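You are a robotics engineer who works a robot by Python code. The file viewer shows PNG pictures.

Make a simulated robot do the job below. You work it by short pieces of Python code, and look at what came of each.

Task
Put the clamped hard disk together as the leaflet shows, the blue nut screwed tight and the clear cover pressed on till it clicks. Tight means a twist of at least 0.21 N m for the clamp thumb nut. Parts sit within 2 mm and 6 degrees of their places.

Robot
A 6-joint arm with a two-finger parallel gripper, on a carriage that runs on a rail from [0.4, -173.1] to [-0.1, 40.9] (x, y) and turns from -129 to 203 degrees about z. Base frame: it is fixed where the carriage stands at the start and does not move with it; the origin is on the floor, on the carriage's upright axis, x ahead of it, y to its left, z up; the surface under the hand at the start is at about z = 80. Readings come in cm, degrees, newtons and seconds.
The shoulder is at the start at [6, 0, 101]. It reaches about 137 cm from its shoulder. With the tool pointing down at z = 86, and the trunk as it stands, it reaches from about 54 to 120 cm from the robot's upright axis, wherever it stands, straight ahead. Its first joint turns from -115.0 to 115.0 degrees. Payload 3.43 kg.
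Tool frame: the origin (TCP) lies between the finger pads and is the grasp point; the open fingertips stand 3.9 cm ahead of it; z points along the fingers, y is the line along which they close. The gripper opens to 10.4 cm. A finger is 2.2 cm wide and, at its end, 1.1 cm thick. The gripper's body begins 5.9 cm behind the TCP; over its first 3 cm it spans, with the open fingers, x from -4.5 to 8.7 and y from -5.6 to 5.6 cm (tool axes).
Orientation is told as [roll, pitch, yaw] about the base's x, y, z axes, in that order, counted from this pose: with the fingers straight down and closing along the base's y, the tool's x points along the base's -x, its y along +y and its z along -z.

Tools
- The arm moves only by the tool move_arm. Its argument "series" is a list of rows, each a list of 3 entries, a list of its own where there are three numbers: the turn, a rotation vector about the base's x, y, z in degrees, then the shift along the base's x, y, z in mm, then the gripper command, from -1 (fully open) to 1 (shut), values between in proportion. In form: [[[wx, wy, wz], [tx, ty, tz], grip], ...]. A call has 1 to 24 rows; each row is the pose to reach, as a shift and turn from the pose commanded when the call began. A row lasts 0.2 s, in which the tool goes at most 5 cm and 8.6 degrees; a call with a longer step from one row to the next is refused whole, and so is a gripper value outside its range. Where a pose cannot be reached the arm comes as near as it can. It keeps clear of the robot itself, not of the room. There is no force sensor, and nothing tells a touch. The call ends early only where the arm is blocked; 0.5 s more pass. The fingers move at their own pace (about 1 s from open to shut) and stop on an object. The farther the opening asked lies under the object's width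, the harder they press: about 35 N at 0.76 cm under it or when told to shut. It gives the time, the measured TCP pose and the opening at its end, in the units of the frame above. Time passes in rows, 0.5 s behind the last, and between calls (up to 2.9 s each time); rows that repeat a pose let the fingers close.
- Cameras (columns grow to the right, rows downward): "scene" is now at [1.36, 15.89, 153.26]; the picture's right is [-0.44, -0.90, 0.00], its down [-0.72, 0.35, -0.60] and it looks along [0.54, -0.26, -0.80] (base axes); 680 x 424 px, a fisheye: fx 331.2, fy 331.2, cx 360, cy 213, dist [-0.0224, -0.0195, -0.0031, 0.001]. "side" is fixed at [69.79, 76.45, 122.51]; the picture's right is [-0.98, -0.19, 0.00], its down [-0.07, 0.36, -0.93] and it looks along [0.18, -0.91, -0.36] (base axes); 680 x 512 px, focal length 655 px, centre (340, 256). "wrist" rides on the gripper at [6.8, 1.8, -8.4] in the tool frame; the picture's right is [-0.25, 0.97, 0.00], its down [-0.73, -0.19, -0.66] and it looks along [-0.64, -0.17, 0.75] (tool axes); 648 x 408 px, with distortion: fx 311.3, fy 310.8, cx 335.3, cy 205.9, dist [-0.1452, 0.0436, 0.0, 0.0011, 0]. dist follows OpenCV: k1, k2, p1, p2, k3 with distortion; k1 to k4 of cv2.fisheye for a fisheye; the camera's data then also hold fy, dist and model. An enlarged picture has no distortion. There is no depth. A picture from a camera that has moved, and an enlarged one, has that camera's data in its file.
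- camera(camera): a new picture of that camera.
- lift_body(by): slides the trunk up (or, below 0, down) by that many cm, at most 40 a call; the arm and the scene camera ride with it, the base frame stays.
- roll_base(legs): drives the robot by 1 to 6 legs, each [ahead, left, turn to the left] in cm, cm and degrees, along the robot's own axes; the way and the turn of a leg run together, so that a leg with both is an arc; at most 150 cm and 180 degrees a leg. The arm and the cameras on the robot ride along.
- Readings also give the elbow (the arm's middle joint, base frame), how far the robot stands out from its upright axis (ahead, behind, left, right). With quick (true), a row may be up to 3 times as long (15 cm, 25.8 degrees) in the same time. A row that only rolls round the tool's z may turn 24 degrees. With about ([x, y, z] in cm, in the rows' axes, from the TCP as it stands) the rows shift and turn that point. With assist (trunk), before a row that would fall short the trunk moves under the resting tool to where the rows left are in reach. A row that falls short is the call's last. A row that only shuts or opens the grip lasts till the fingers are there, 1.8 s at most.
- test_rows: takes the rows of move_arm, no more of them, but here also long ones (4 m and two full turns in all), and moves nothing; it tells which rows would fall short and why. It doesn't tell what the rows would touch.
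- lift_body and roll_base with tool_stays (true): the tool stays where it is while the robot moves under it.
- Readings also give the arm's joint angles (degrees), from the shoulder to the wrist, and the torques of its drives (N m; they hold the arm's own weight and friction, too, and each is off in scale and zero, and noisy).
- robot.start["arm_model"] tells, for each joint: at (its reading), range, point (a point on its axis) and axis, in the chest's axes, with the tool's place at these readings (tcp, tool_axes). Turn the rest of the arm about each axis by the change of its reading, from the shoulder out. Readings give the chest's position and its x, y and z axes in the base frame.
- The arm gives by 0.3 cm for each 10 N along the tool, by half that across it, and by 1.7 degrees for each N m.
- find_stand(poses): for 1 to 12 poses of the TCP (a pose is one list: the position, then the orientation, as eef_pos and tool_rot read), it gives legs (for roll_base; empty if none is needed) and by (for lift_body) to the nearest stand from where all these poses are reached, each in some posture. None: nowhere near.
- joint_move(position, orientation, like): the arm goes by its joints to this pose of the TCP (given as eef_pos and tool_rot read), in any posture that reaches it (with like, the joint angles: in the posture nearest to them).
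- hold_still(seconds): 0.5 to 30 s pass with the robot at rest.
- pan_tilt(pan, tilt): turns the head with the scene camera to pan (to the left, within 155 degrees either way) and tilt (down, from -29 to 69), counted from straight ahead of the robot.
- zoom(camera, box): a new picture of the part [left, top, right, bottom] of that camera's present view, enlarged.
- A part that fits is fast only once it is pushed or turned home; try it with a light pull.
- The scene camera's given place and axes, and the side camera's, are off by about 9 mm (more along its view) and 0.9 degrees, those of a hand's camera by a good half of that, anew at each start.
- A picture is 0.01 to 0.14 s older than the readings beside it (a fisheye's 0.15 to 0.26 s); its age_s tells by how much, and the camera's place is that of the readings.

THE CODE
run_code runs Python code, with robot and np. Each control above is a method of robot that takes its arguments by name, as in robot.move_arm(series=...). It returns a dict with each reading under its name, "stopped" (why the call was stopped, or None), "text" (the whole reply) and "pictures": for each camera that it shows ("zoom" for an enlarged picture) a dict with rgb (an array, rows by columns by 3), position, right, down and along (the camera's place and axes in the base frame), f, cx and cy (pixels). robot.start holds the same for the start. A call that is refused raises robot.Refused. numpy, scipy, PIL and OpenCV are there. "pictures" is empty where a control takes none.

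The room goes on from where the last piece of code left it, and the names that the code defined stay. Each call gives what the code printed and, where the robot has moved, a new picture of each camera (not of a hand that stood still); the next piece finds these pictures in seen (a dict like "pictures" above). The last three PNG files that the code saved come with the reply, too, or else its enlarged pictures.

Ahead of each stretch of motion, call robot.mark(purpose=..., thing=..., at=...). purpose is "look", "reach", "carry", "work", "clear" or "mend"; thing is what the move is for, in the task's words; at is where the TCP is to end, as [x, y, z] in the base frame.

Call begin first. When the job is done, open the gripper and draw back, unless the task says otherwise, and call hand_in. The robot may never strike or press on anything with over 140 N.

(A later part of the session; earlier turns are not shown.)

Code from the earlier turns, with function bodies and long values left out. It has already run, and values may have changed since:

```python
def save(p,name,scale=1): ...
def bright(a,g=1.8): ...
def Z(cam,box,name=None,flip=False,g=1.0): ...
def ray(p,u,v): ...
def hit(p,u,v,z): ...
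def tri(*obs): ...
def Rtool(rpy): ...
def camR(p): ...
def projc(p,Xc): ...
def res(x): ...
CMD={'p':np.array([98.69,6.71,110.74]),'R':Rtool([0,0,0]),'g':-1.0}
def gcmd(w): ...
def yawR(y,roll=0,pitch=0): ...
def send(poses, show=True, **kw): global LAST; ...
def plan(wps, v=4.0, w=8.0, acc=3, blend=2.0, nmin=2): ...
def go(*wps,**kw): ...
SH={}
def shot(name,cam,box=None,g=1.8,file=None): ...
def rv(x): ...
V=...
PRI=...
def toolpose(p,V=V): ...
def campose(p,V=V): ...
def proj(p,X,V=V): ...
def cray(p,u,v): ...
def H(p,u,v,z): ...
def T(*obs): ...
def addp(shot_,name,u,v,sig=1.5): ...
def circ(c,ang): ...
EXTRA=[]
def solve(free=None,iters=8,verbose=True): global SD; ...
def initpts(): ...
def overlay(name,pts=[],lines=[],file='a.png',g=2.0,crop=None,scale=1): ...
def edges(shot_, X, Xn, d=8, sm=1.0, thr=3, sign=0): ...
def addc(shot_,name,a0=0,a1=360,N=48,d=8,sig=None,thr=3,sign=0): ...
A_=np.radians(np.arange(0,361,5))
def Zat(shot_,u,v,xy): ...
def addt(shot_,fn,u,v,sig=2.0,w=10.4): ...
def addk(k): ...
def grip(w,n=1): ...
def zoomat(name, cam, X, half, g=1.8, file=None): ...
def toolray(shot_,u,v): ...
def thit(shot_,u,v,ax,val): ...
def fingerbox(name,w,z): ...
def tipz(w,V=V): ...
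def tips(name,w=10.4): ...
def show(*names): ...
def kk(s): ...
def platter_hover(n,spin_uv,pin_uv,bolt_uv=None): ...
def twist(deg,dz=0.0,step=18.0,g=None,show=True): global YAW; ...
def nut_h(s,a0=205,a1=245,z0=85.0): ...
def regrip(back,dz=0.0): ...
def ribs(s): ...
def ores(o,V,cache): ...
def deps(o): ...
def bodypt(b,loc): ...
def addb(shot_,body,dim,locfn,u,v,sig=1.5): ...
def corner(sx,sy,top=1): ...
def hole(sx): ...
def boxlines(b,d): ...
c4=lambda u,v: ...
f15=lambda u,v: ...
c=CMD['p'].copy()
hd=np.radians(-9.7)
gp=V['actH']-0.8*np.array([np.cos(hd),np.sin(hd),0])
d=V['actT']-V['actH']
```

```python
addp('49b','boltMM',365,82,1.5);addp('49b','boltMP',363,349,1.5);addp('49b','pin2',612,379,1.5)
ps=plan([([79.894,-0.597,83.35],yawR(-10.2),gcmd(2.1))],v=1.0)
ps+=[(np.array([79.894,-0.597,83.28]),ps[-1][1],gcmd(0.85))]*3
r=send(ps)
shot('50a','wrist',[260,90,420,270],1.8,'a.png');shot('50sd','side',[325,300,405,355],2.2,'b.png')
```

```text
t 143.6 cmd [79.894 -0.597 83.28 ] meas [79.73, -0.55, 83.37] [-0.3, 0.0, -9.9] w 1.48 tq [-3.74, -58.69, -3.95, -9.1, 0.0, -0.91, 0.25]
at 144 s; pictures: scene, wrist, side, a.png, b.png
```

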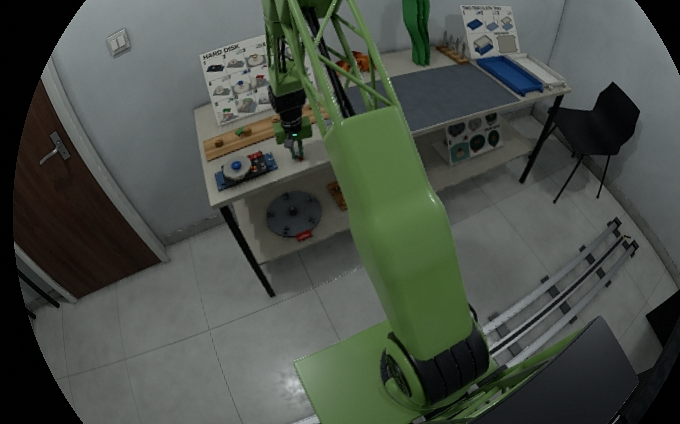

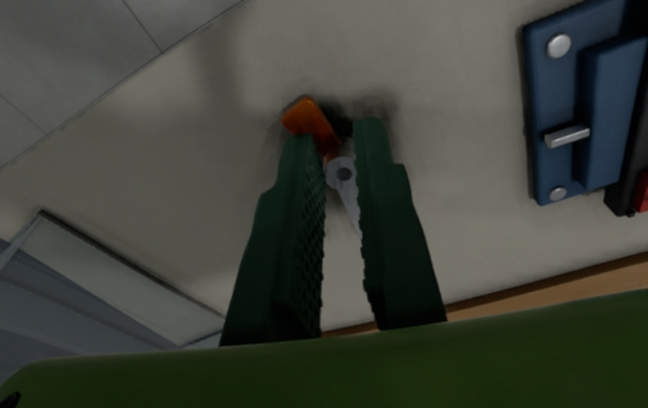

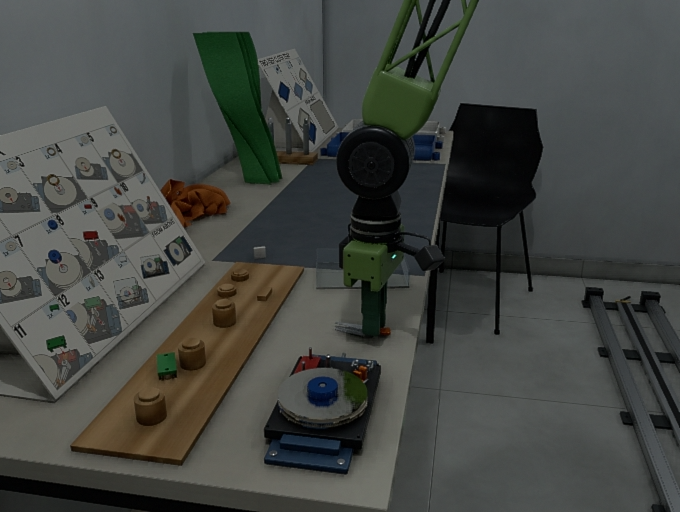

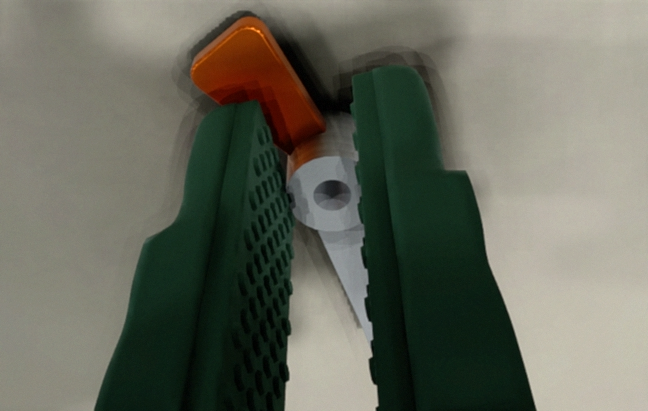

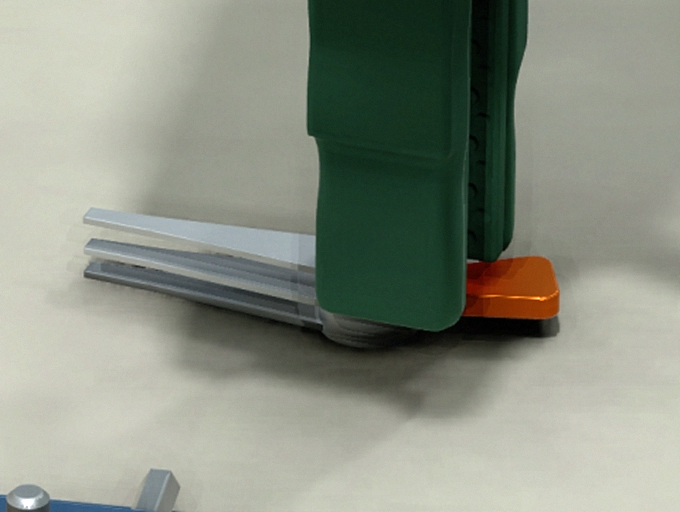

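```python
hd=np.radians(155.6);tp=V['pivot']-0.78*np.array([np.cos(hd),np.sin(hd),0])
robot.mark(purpose='carry',thing='actuator arm',at=[tp[0],tp[1],85.55])
c=CMD['p'].copy()
r=go(([c[0],c[1],86.5],None,None),([c[0]+1,c[1]+2.5,89.3],yawR(15),None),([tp[0]-0.03,tp[1],89.3],yawR(155.6),None),([tp[0]-0.03,tp[1],87.7],None,None),v=2.5,w=8.3,blend=0.8)
shot('51w','wrist');shot('51a','wrist',[260,90,420,270],2.2,'a.png');shot('51sd','side',[295,325,385,395],2.2,'b.png');shot('51sc','scene',[240,145,270,180],2,'c.png')
```

```text
t 148.9 cmd [84.021 12.139 87.7  ] meas [83.88, 12.12, 87.72] [0.2, 0.0, 155.3] w 1.48 tq [-4.04, -59.16, -4.06, -11.98, 0.03, -0.8, 0.29]
at 149 s; pictures: scene, wrist, side, a.png, b.png, c.png
```

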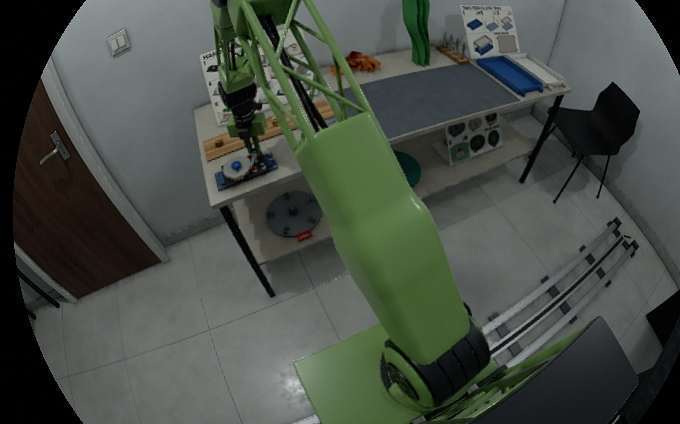

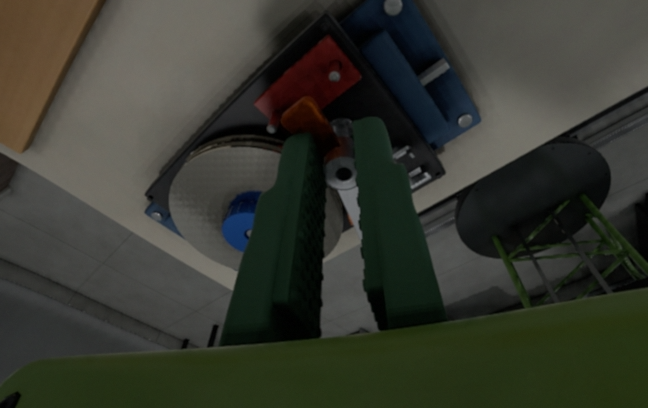

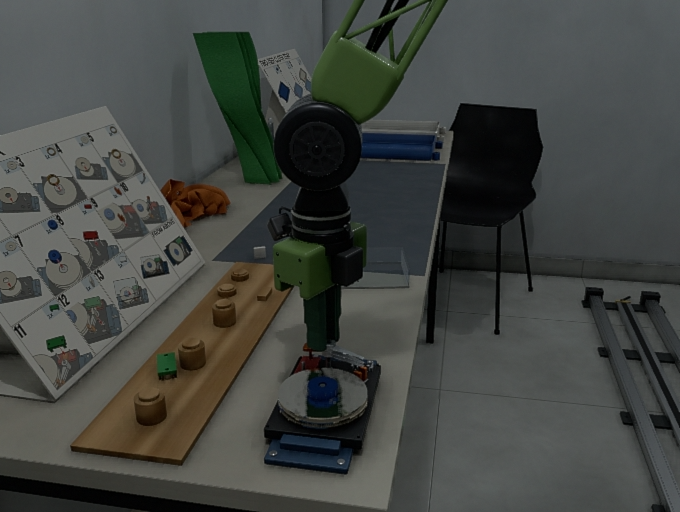

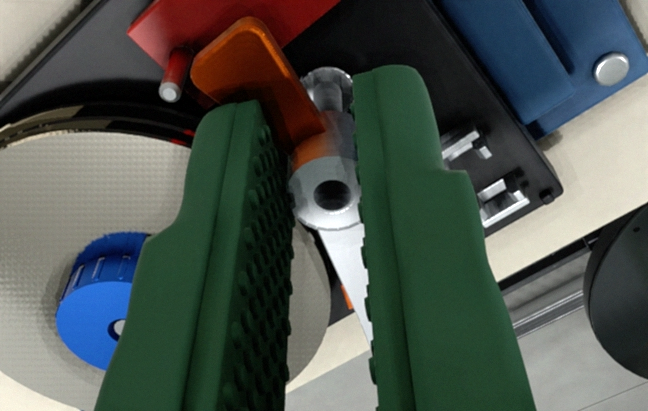

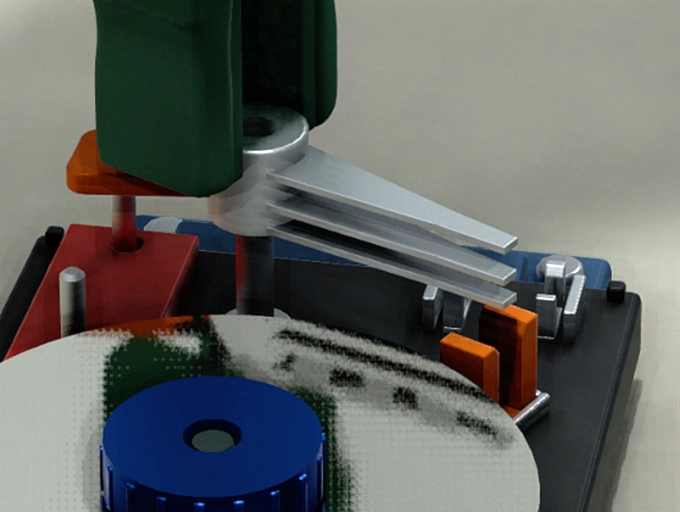

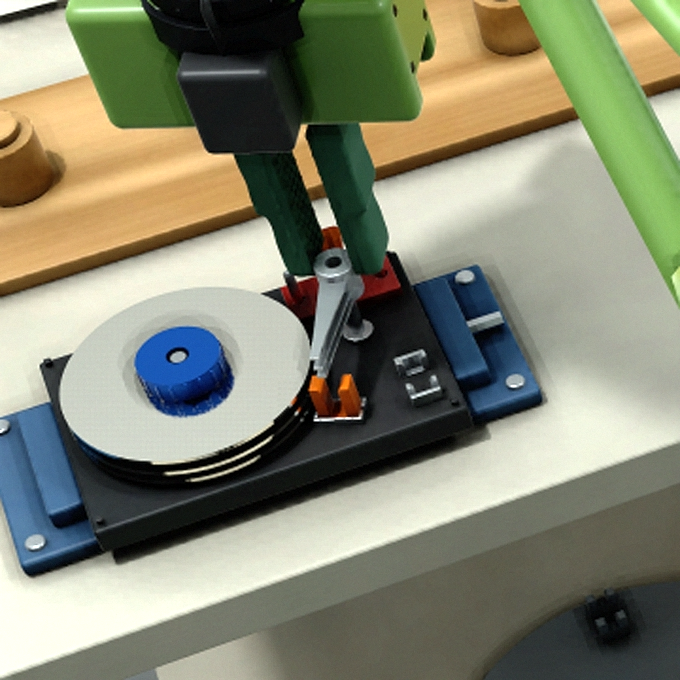

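```python
shot('51b','wrist',[240,0,490,150],2,'c.png')
addp('51a','H51',332,193,1.2);addp('51sd','H51',259,126,1.5);addp('51sc','H51',333,262,1.2)
addp('51sd','T51',511,240,1.5);addp('51sc','T51',314,360,1.5)
addp('51a','pin1',169,92,1.5);addp('51a','boltMM',613,69,1.5);addp('51w','pin2',335,76,0.8);addp('51w','boltMP',393,6,0.8)
for n,uv in(('boltMM',(515,381)),('boltMP',(464,277)),('spin',(177,356)),('boltPM',(36,542))): addp('51sc',n,*uv,1.2)
V['ramp2']=np.r_[V['sock'][:2],83.81,65.7];PRI['ramp2']=(V['ramp2'].copy(),np.array([.06,.06,.03,2]))
for fn,uv in((corner(1,-1),(276,222)),(corner(1,1),(336,245)),(corner(-1,-1),(352,163)),(corner(-1,1),(412,185))): addb('49r','ramp2','rampD',fn,*uv,1.5)
initpts()
EXTRA.append((lambda V:np.r_[(np.linalg.norm((V['T51']-V['H51'])[:2])-np.linalg.norm((V['actT']-V['actH'])[:2]))/0.03,((V['T51']-V['H51'])[2]-(V['actT']-V['actH'])[2])/0.08],['T51','H51','actT','actH']))
solve(verbose=False);show(kk('51a'),'H51','T51','pivot','ramp2','scene')
d=V['T51']-V['H51'];e=V['ramp2'][:3]-V['pivot']
print('hub off',V['H51']-V['pivot'],'heading',np.degrees(np.arctan2(d[1],d[0])),'wanted',np.degrees(np.arctan2(e[1],e[0])),d)
overlay('51sd',[V['H51'],V['T51'],V['pivot']],[circ(np.r_[V['H51'],0.8],A_)]+boxlines(V['ramp2'],V['rampD'])[:1],file='a.png')
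overlay('51sc',[V['H51'],V['T51'],V['pivot']],[circ(np.r_[V['H51'],0.8],A_)]+boxlines(V['ramp2'],V['rampD'])[:1],file='b.png',crop=(260,220,440,440),scale=3.5)
```

```text
k79 [-0.036  0.004 -0.101 -0.044 -0.004  0.043] [0.14  0.14  0.178 0.025 0.025 0.041]
H51 [83.28  12.442 85.916] [0.023 0.027 0.031]
T51 [78.912 14.497 85.518] [0.025 0.048 0.04 ]
pivot [83.344 12.463 84.184] [0.015 0.017 0.024]
ramp2 [79.272 14.283 83.812 65.541] [0.018 0.044 0.025 0.648]
scene [ 0.367  0.246 -0.458  0.7   -0.446  0.524] [0.106 0.177 0.116 0.214 0.262 0.328]
hub off [-0.064 -0.021  1.732] heading 154.79976150540102 wanted 155.91855600446962 [-4.368  2.056 -0.398]
at 149 s; pictures: c.png, a.png, b.png
```

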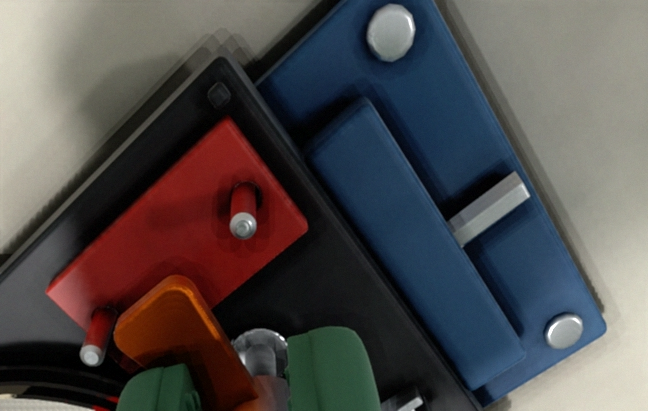

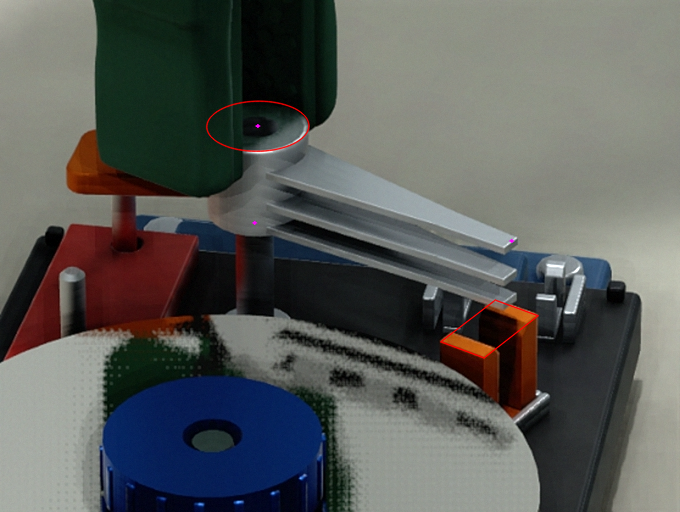

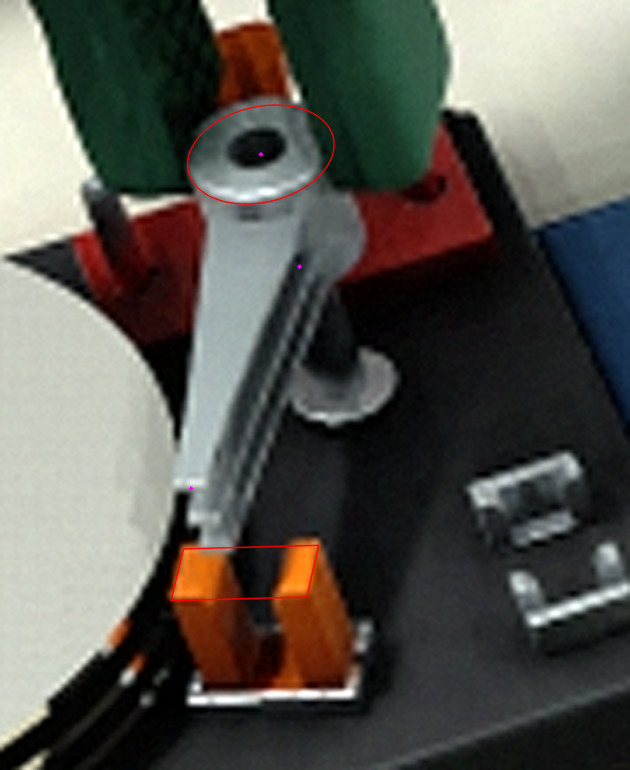

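```python
for n,uv in(('pin2',(243,227)),('pin1',(91,356)),('boltMP',(392,31)),('boltMM',(566,330))): addp('51b',n,*uv,1.5)
solve(verbose=False);off=V['H51']-V['pivot'];print(off)
c=CMD['p'].copy()-[off[0],off[1],0]+[0.004,0.01,0]
r=go(([c[0],c[1],87.6],yawR(156.45),None),([c[0],c[1],86.7],None,None),v=0.35,blend=0.08)
shot('52a','wrist',[260,90,420,270],2.2,'a.png');shot('52sd','side',[295,325,385,395],2.2,'b.png');p=shot('52sc','scene',[240,145,270,180]);save(bright(p['rgb'][220:440,260:440],2),'c.png',3.5)
```

```text
[-0.06  -0.025  1.728]
t 150.0 cmd [84.085 12.174 86.7  ] meas [84.05, 12.16, 86.76] [0.2, 0.0, 156.2] w 1.48 tq [-3.83, -59.72, -4.39, -11.72, 0.17, -0.81, 0.19]
at 150 s; pictures: scene, wrist, side, a.png, b.png, c.png
```

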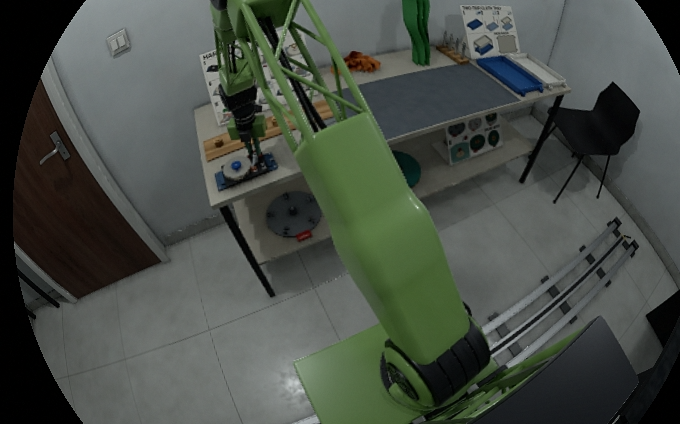

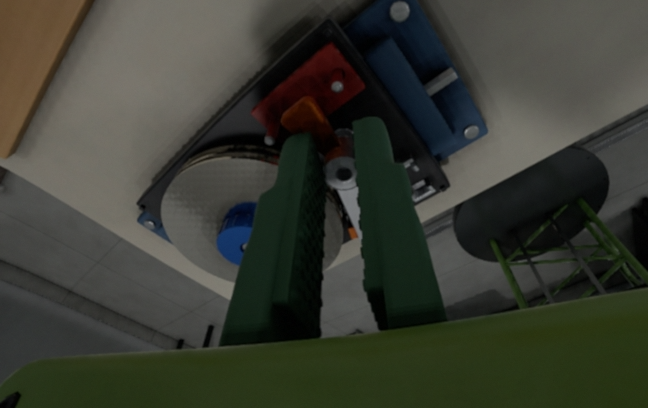

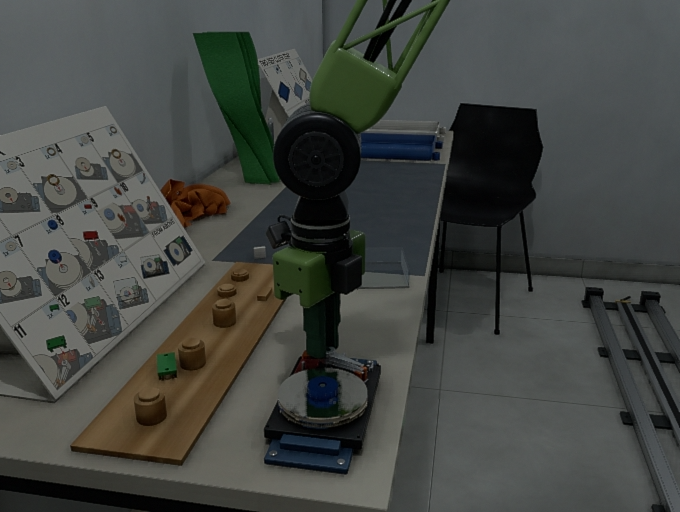

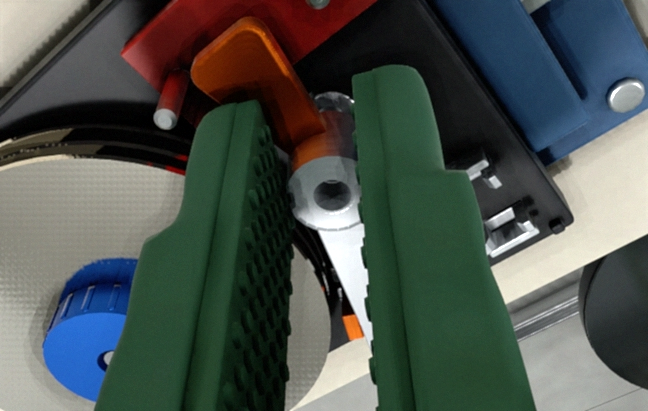

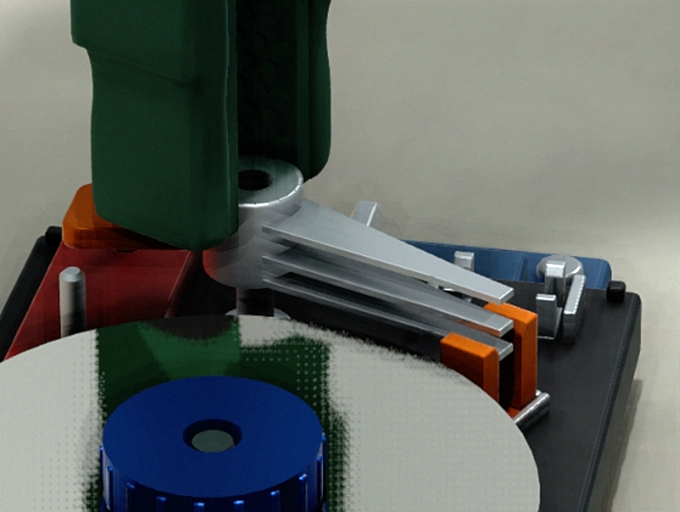

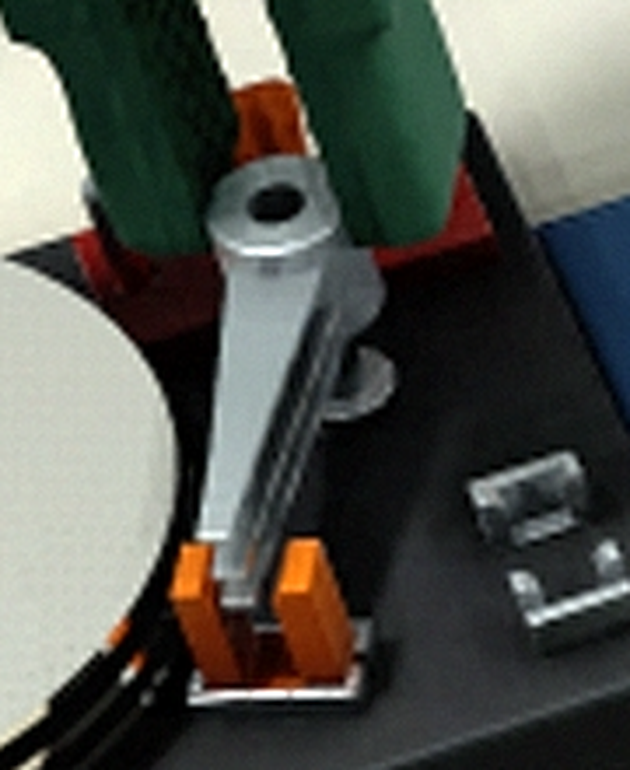

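```python
c=CMD['p'].copy()
r=go(([c[0],c[1],85.50],None,None),v=0.45)
shot('53a','wrist',[260,90,420,270],2.2,'a.png');shot('53sd','side',[295,325,385,395],2.2,'b.png');p=shot('53sc','scene',[240,145,270,180]);save(bright(p['rgb'][220:440,260:440],2),'c.png',3.5)
```

```text
t 151.3 cmd [84.085 12.174 85.5  ] meas [84.05, 12.24, 85.68] [0.2, 0.0, 156.2] w 1.48 tq [-3.68, -58.47, -4.17, -10.51, 0.18, -0.95, 0.13]
at 151 s; pictures: scene, wrist, side, a.png, b.png, c.png
```

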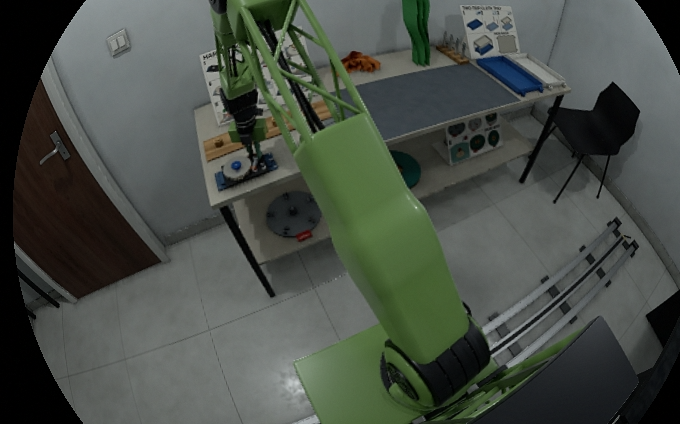

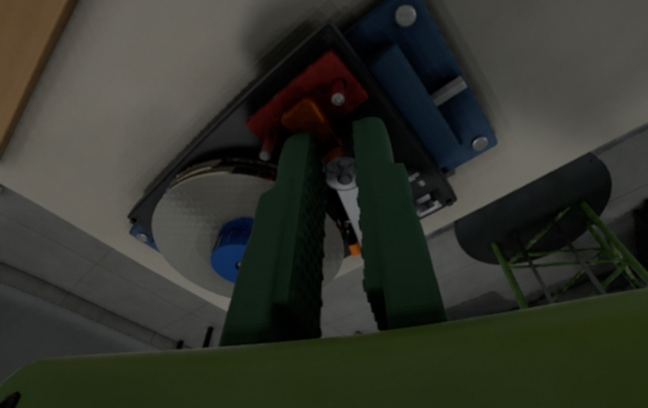

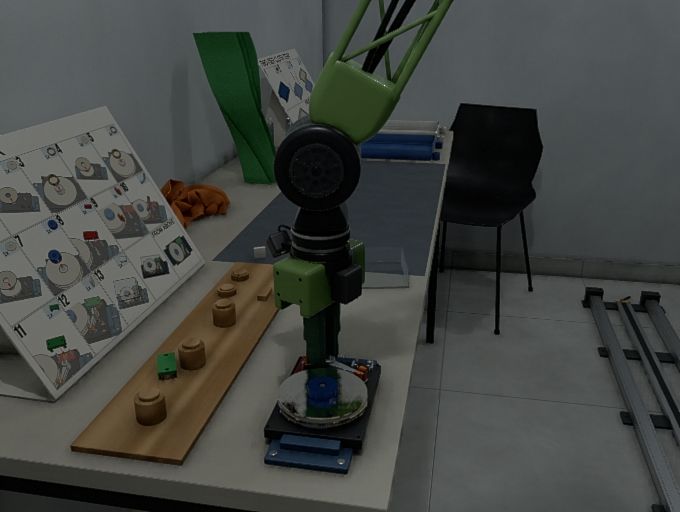

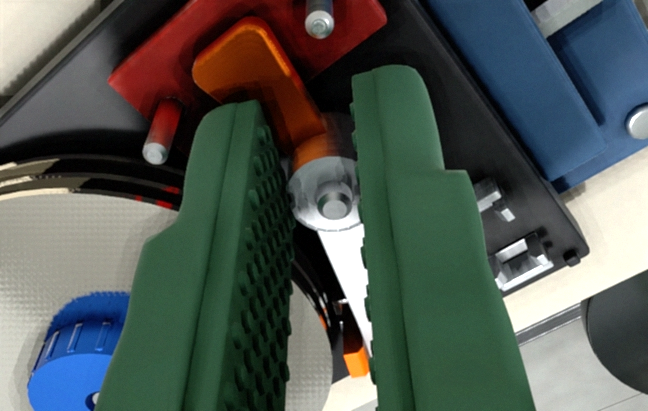

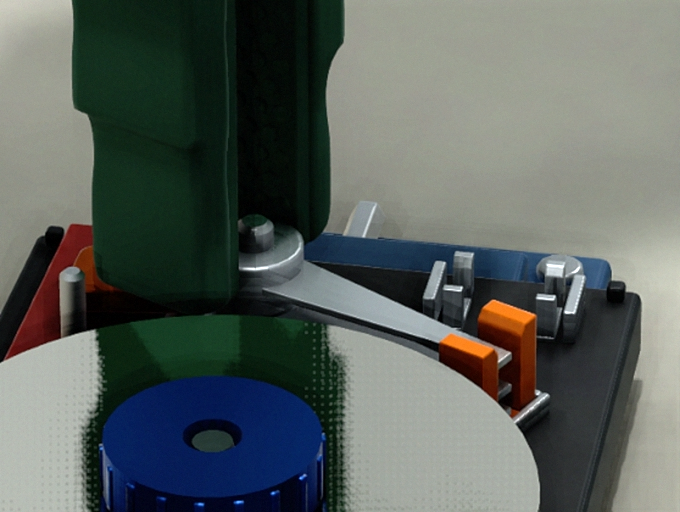

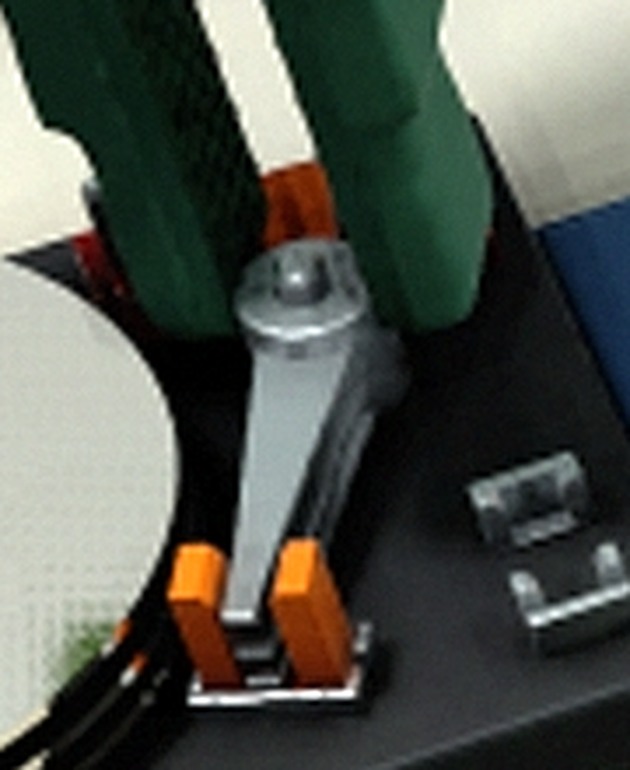

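```python
print(Zat('53sd',507,353,V['T51']))
shot('53g','side',[145,340,205,385],2.5,'a.png');save(bright(SH['47g']['rgb'],2.5),'b.png');save(bright(SH['26e']['rgb'],2.5),'c.png')
```

```text
[78.958 14.501 83.541]
at 151 s; pictures: a.png, b.png, c.png
```

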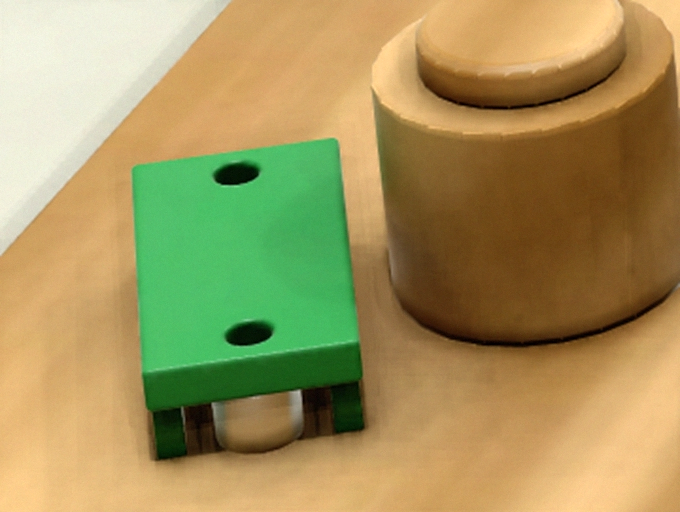

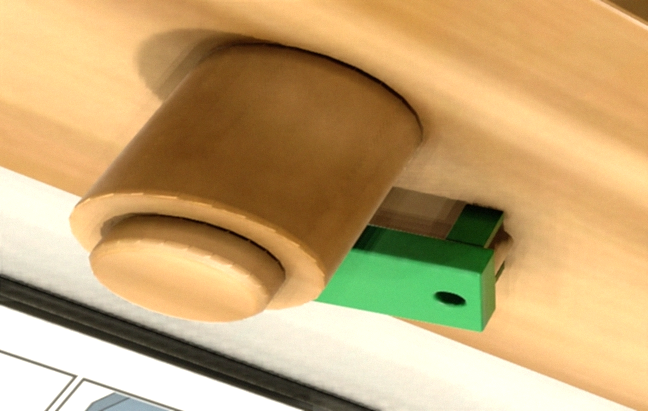

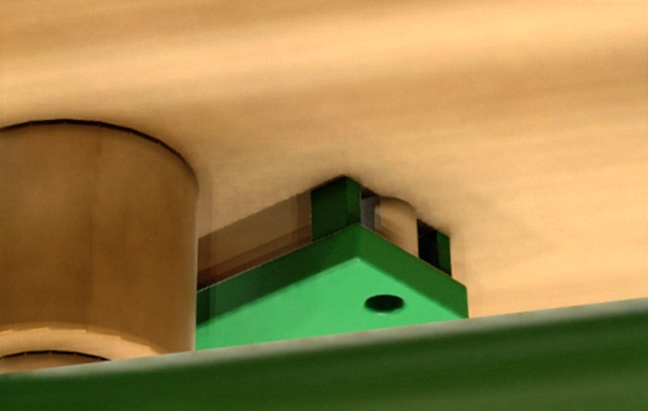

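```python
shot('L11','side',[38,328,95,392],2.2,'a.png');shot('L12','side',[62,290,130,350],2.2,'b.png');shot('L14','side',[132,245,175,285],2.2,'c.png')
```

```text
at 151 s; pictures: a.png, b.png, c.png
```

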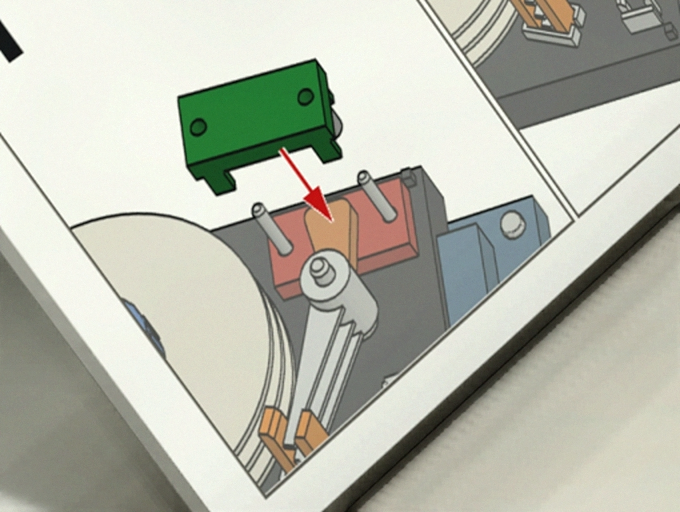

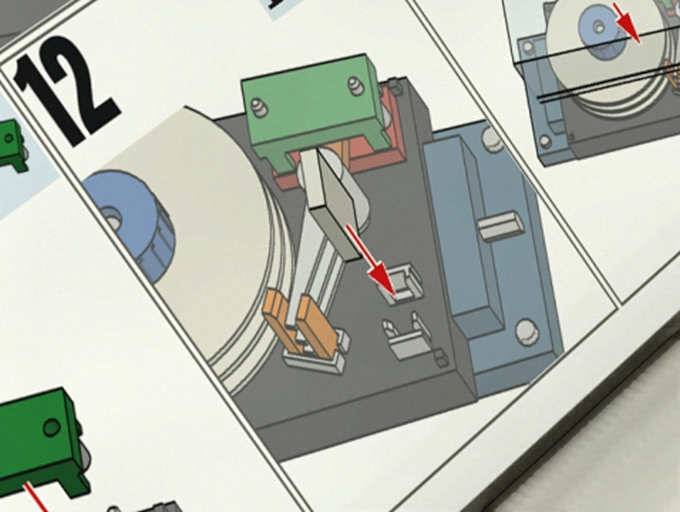

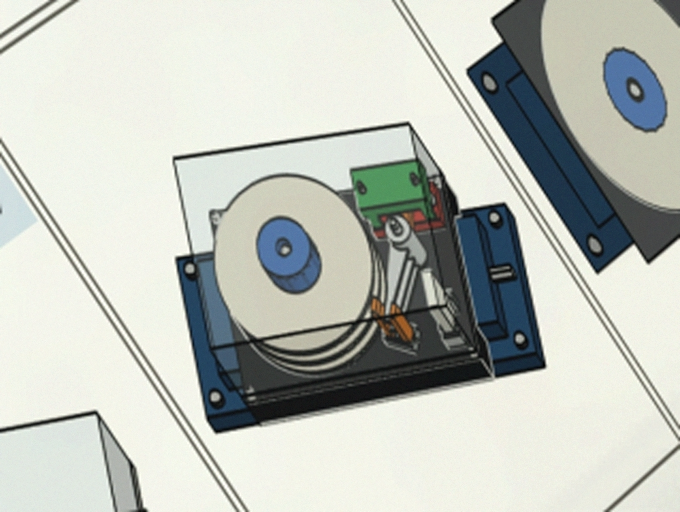

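```python
V['grn']=np.array([103.2,14.8,81.8,115.]);V['grnD']=np.array([4.4,2.2,0.45,3.4]);PRI['grnD']=(V['grnD'].copy(),np.array([.2,.2,.2,.01]))
for fn,uv in((corner(-1,-1),(132,167)),(corner(-1,1),(338,137)),(corner(1,1),(360,341)),(corner(1,-1),(142,373)),(hole(-1),(236,173)),(hole(1),(249,333)),(corner(1,-1,0),(147,411))): addb('53g','grn','grnD',fn,*uv,2)
for fn,uv in((hole(1),(424,314)),(corner(1,-1),(428,350)),(corner(1,1),(474,302)),(corner(-1,-1),(171,233))): addb('42g','grn','grnD',fn,*uv,2)
for fn,uv in((hole(1),(450,298)),(corner(1,-1),(483,331)),(corner(1,1),(481,273))): addb('47g','grn','grnD',fn,*uv,2)
solve(verbose=False);show('grn','grnD','peg2','bPM')
a=np.radians(V['grn'][3]);U=np.array([np.cos(a),np.sin(a)]);W=np.array([-U[1],U[0]]);d=V['peg2'][:2]-V['grn'][:2]
print('post in plate frame',d@U,d@W)
print('post radius',np.linalg.norm(H('53g',372,75,83.4)[:2]-V['peg2'][:2]),'leg bottom',Zat('53g',158,460,bodypt(V['grn'],[2.0,-1.05,0])[0]))
overlay('53g',[],boxlines(V['grn'],V['grnD'])+[circ(np.r_[V['peg2'][:2],83.42,1.6],A_)],file='a.png')
```

```text
grn [102.905  14.025  82.023 117.21 ] [0.026 0.035 0.033 0.211]
grnD [4.37  2.179 0.456 3.399] [0.026 0.018 0.027 0.01 ]
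peg2 [100.523  11.893  83.779] [0.037 0.036 0.049]
bPM [94.498 29.002 80.757] [0.083 0.11  0.114]
post in plate frame -0.8072438673781939 3.0931167387992904
post radius 1.5840160171106934 leg bottom [102.922  16.282  80.859]
at 151 s; pictures: a.png
```

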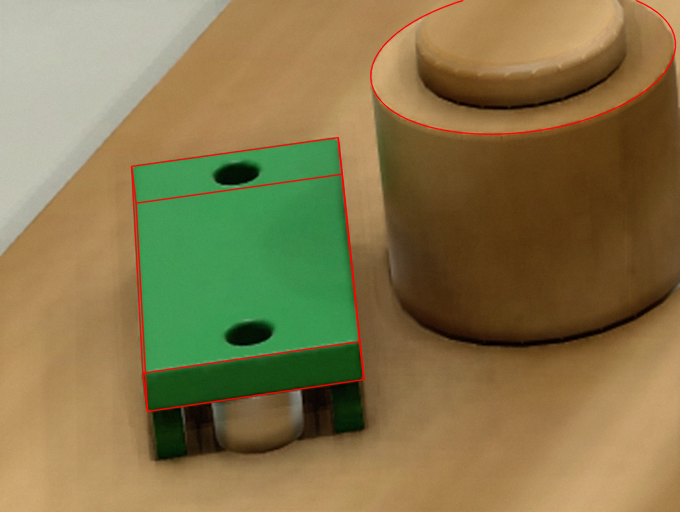

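```python
robot.mark(purpose='clear',thing='actuator arm',at=[84.08,12.17,88.5])
c=CMD['p'].copy()
send([(c+[0,0,0.16],CMD['R'],gcmd(1.95))]*2,show=False)
gp=bodypt(V['grn'],[0,-1.5,0])[0]
robot.mark(purpose='reach',thing='green magnet plate',at=[gp[0],gp[1],84.3])
r=go(([c[0],c[1],89.0],None,None),([gp[0],gp[1],89.3],yawR(27.2),gcmd(5.2)),([gp[0],gp[1],86.2],None,None),v=3.0,w=8.3,blend=1.0)
shot('54w','wrist');shot('54a','wrist',[250,50,430,200],1.8,'a.png');shot('54sd','side',[125,325,215,395],2.2,'b.png');shot('54r','side',[290,340,390,400],2.2,'c.png')
```

```text
t 156.6 cmd [104.239  14.711  86.2  ] meas [104.23, 14.8, 86.25] [0.0, 0.1, 27.1] w 5.15 tq [-4.78, -71.94, -4.0, -15.68, 0.11, -0.69, 0.23]
at 157 s; pictures: scene, wrist, side, a.png, b.png, c.png
```

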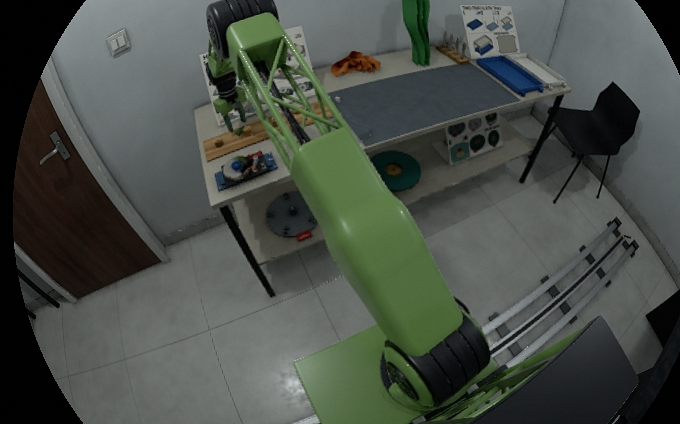

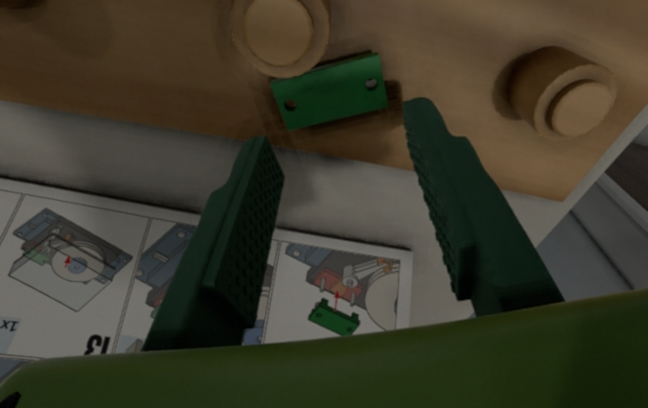

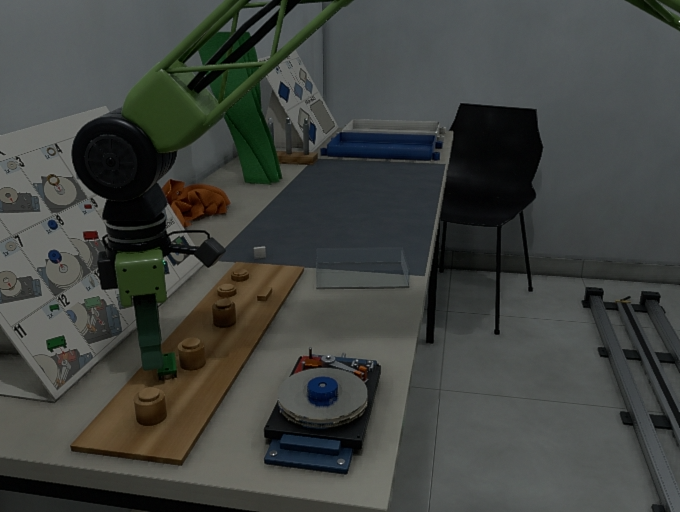

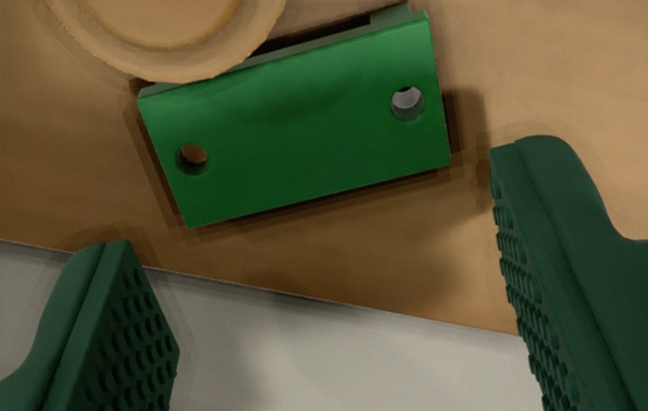

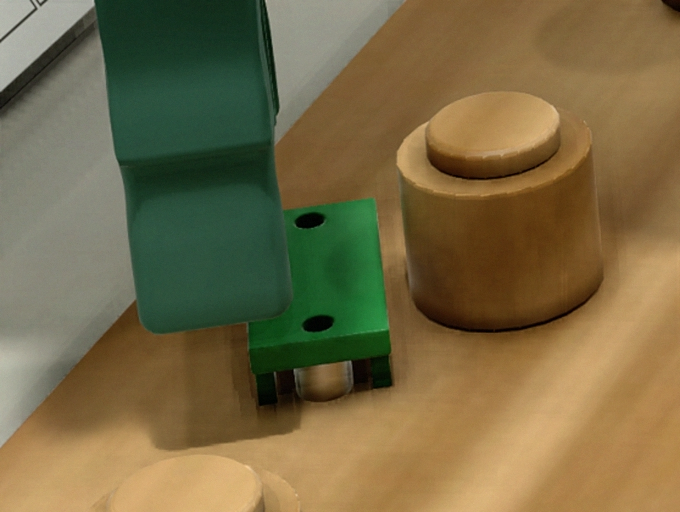

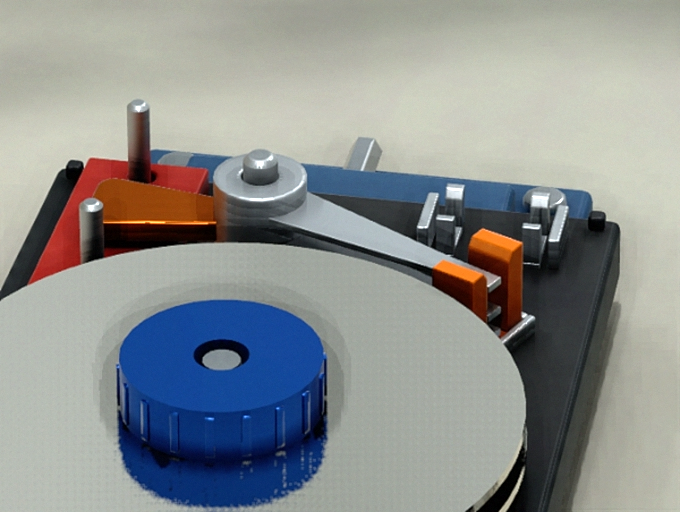

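```python
for fn,uv in((corner(-1,1),(136,99)),(corner(1,1),(428,18)),(corner(1,-1),(451,165)),(corner(-1,-1),(189,228)),(hole(-1),(192,159)),(hole(1),(408,103))): addb('54a','grn','grnD',fn,*uv,1.5)
addp('54w','peg2',277,30,1.2);addp('54w','peg1',581,109,1.2)
solve(verbose=False);show('grn','grnD',kk('54a'))
print(toolpose(SH['54a'])[1],bodypt(V['grn'],[0,-1.5,0]))
overlay('54a',[tips('54a',5.15)],boxlines(V['grn'],V['grnD']),file='a.png')
Z('wrist',[275,235,405,350],'b.png',True,2.2);Z('wrist',[0,195,150,325],'c.png',True,2.2);
```

```text
grn [102.909  14.027  82.019 117.135] [0.023 0.028 0.03  0.177]
grnD [4.349 2.175 0.463 3.398] [0.02  0.014 0.026 0.009]
k83 [-0.032  0.017 -0.09   0.007 -0.04   0.025] [0.144 0.146 0.17  0.026 0.03  0.039]
[104.246  14.671  86.225] [[104.244  14.711  82.019]]
at 157 s; pictures: a.png, b.png, c.png
```

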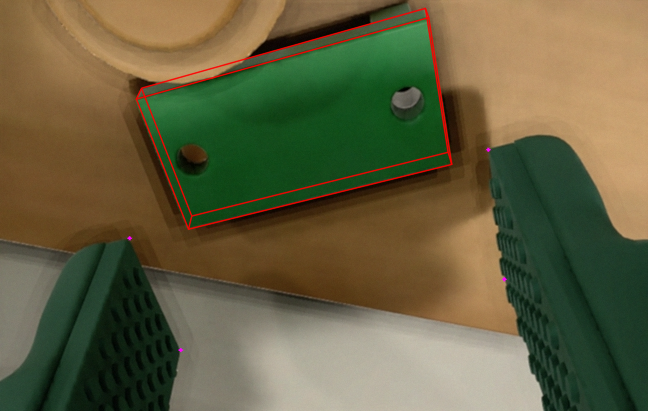

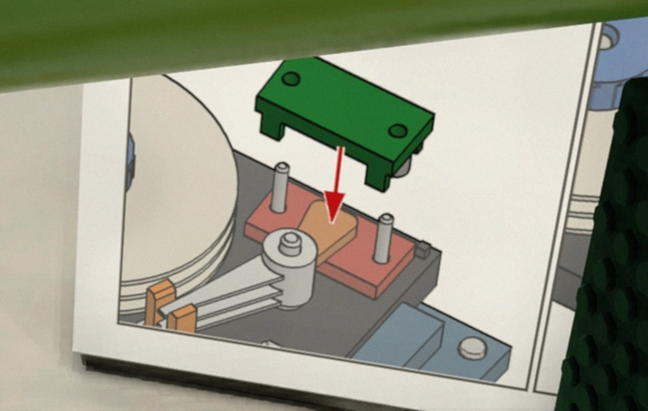

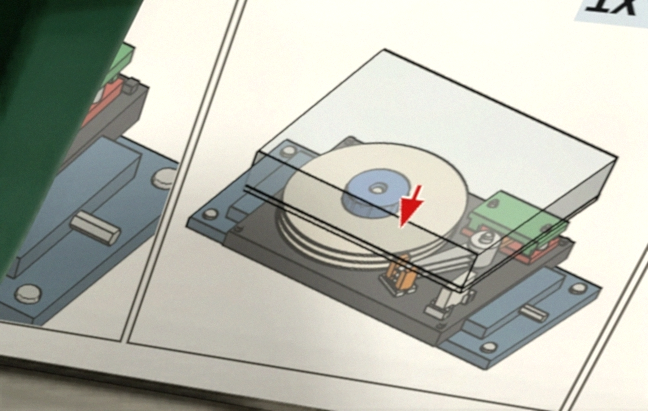

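```python
pa=shot('54h1','wrist',[268,85,318,120],3,'a.png');pb=shot('54h2','wrist',[348,65,398,100],3,'b.png');shot('54sc','scene',[228,120,258,145],2,'c.png')
```

```text
at 157 s; pictures: a.png, b.png, c.png
```

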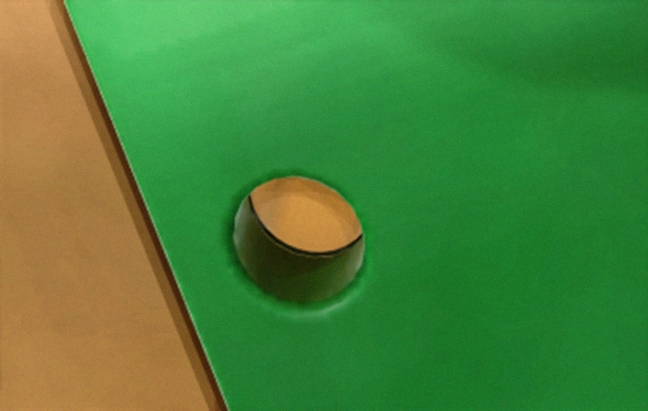

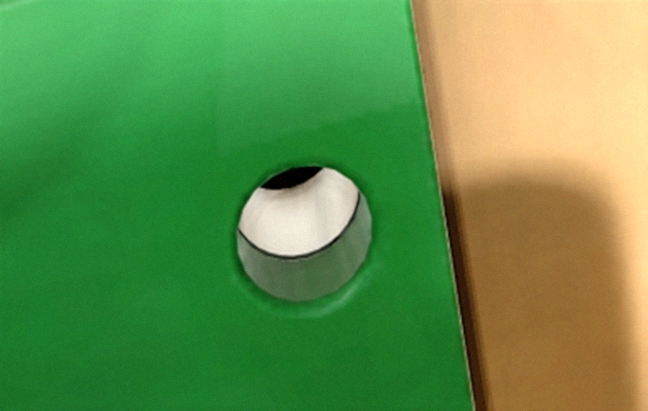

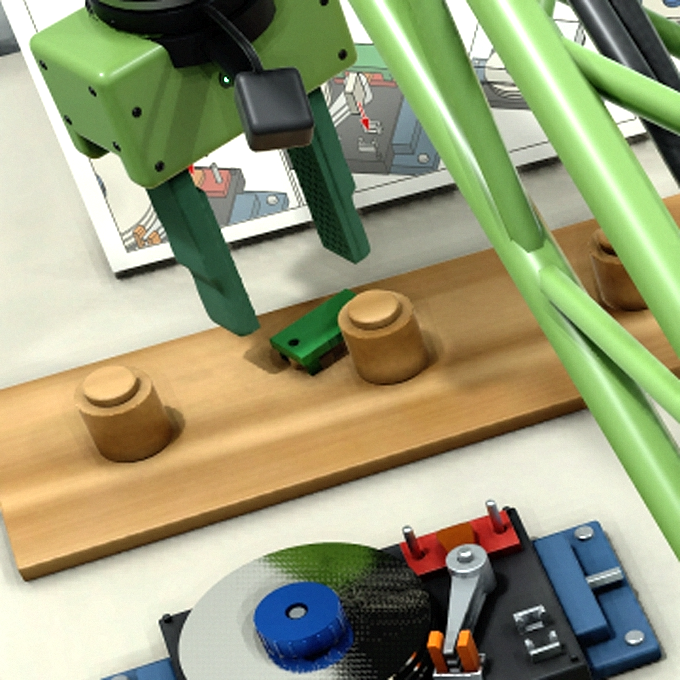

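```python
save(bright(SH['37g']['rgb'][10:270,330:630],3.2),'a.png',3)
for s in('12w','20w','4w'): print(s,proj(s,bodypt(V['grn'],[[1.7,0,-1],[-1.7,0,-1]])))
save(bright(SH['20w']['rgb'][100:175,0:70],3.5),'b.png',10)
shot('L11i','side',[45,295,75,325],2.2,'c.png')
```

```text
12w [[ 13.635 135.229]
 [-70.039  90.999]]
20w [[ 12.079 134.138]
 [-72.671  89.415]]
4w [[ 12.578 133.765]
 [-71.945  88.865]]
at 157 s; pictures: a.png, b.png, c.png
```

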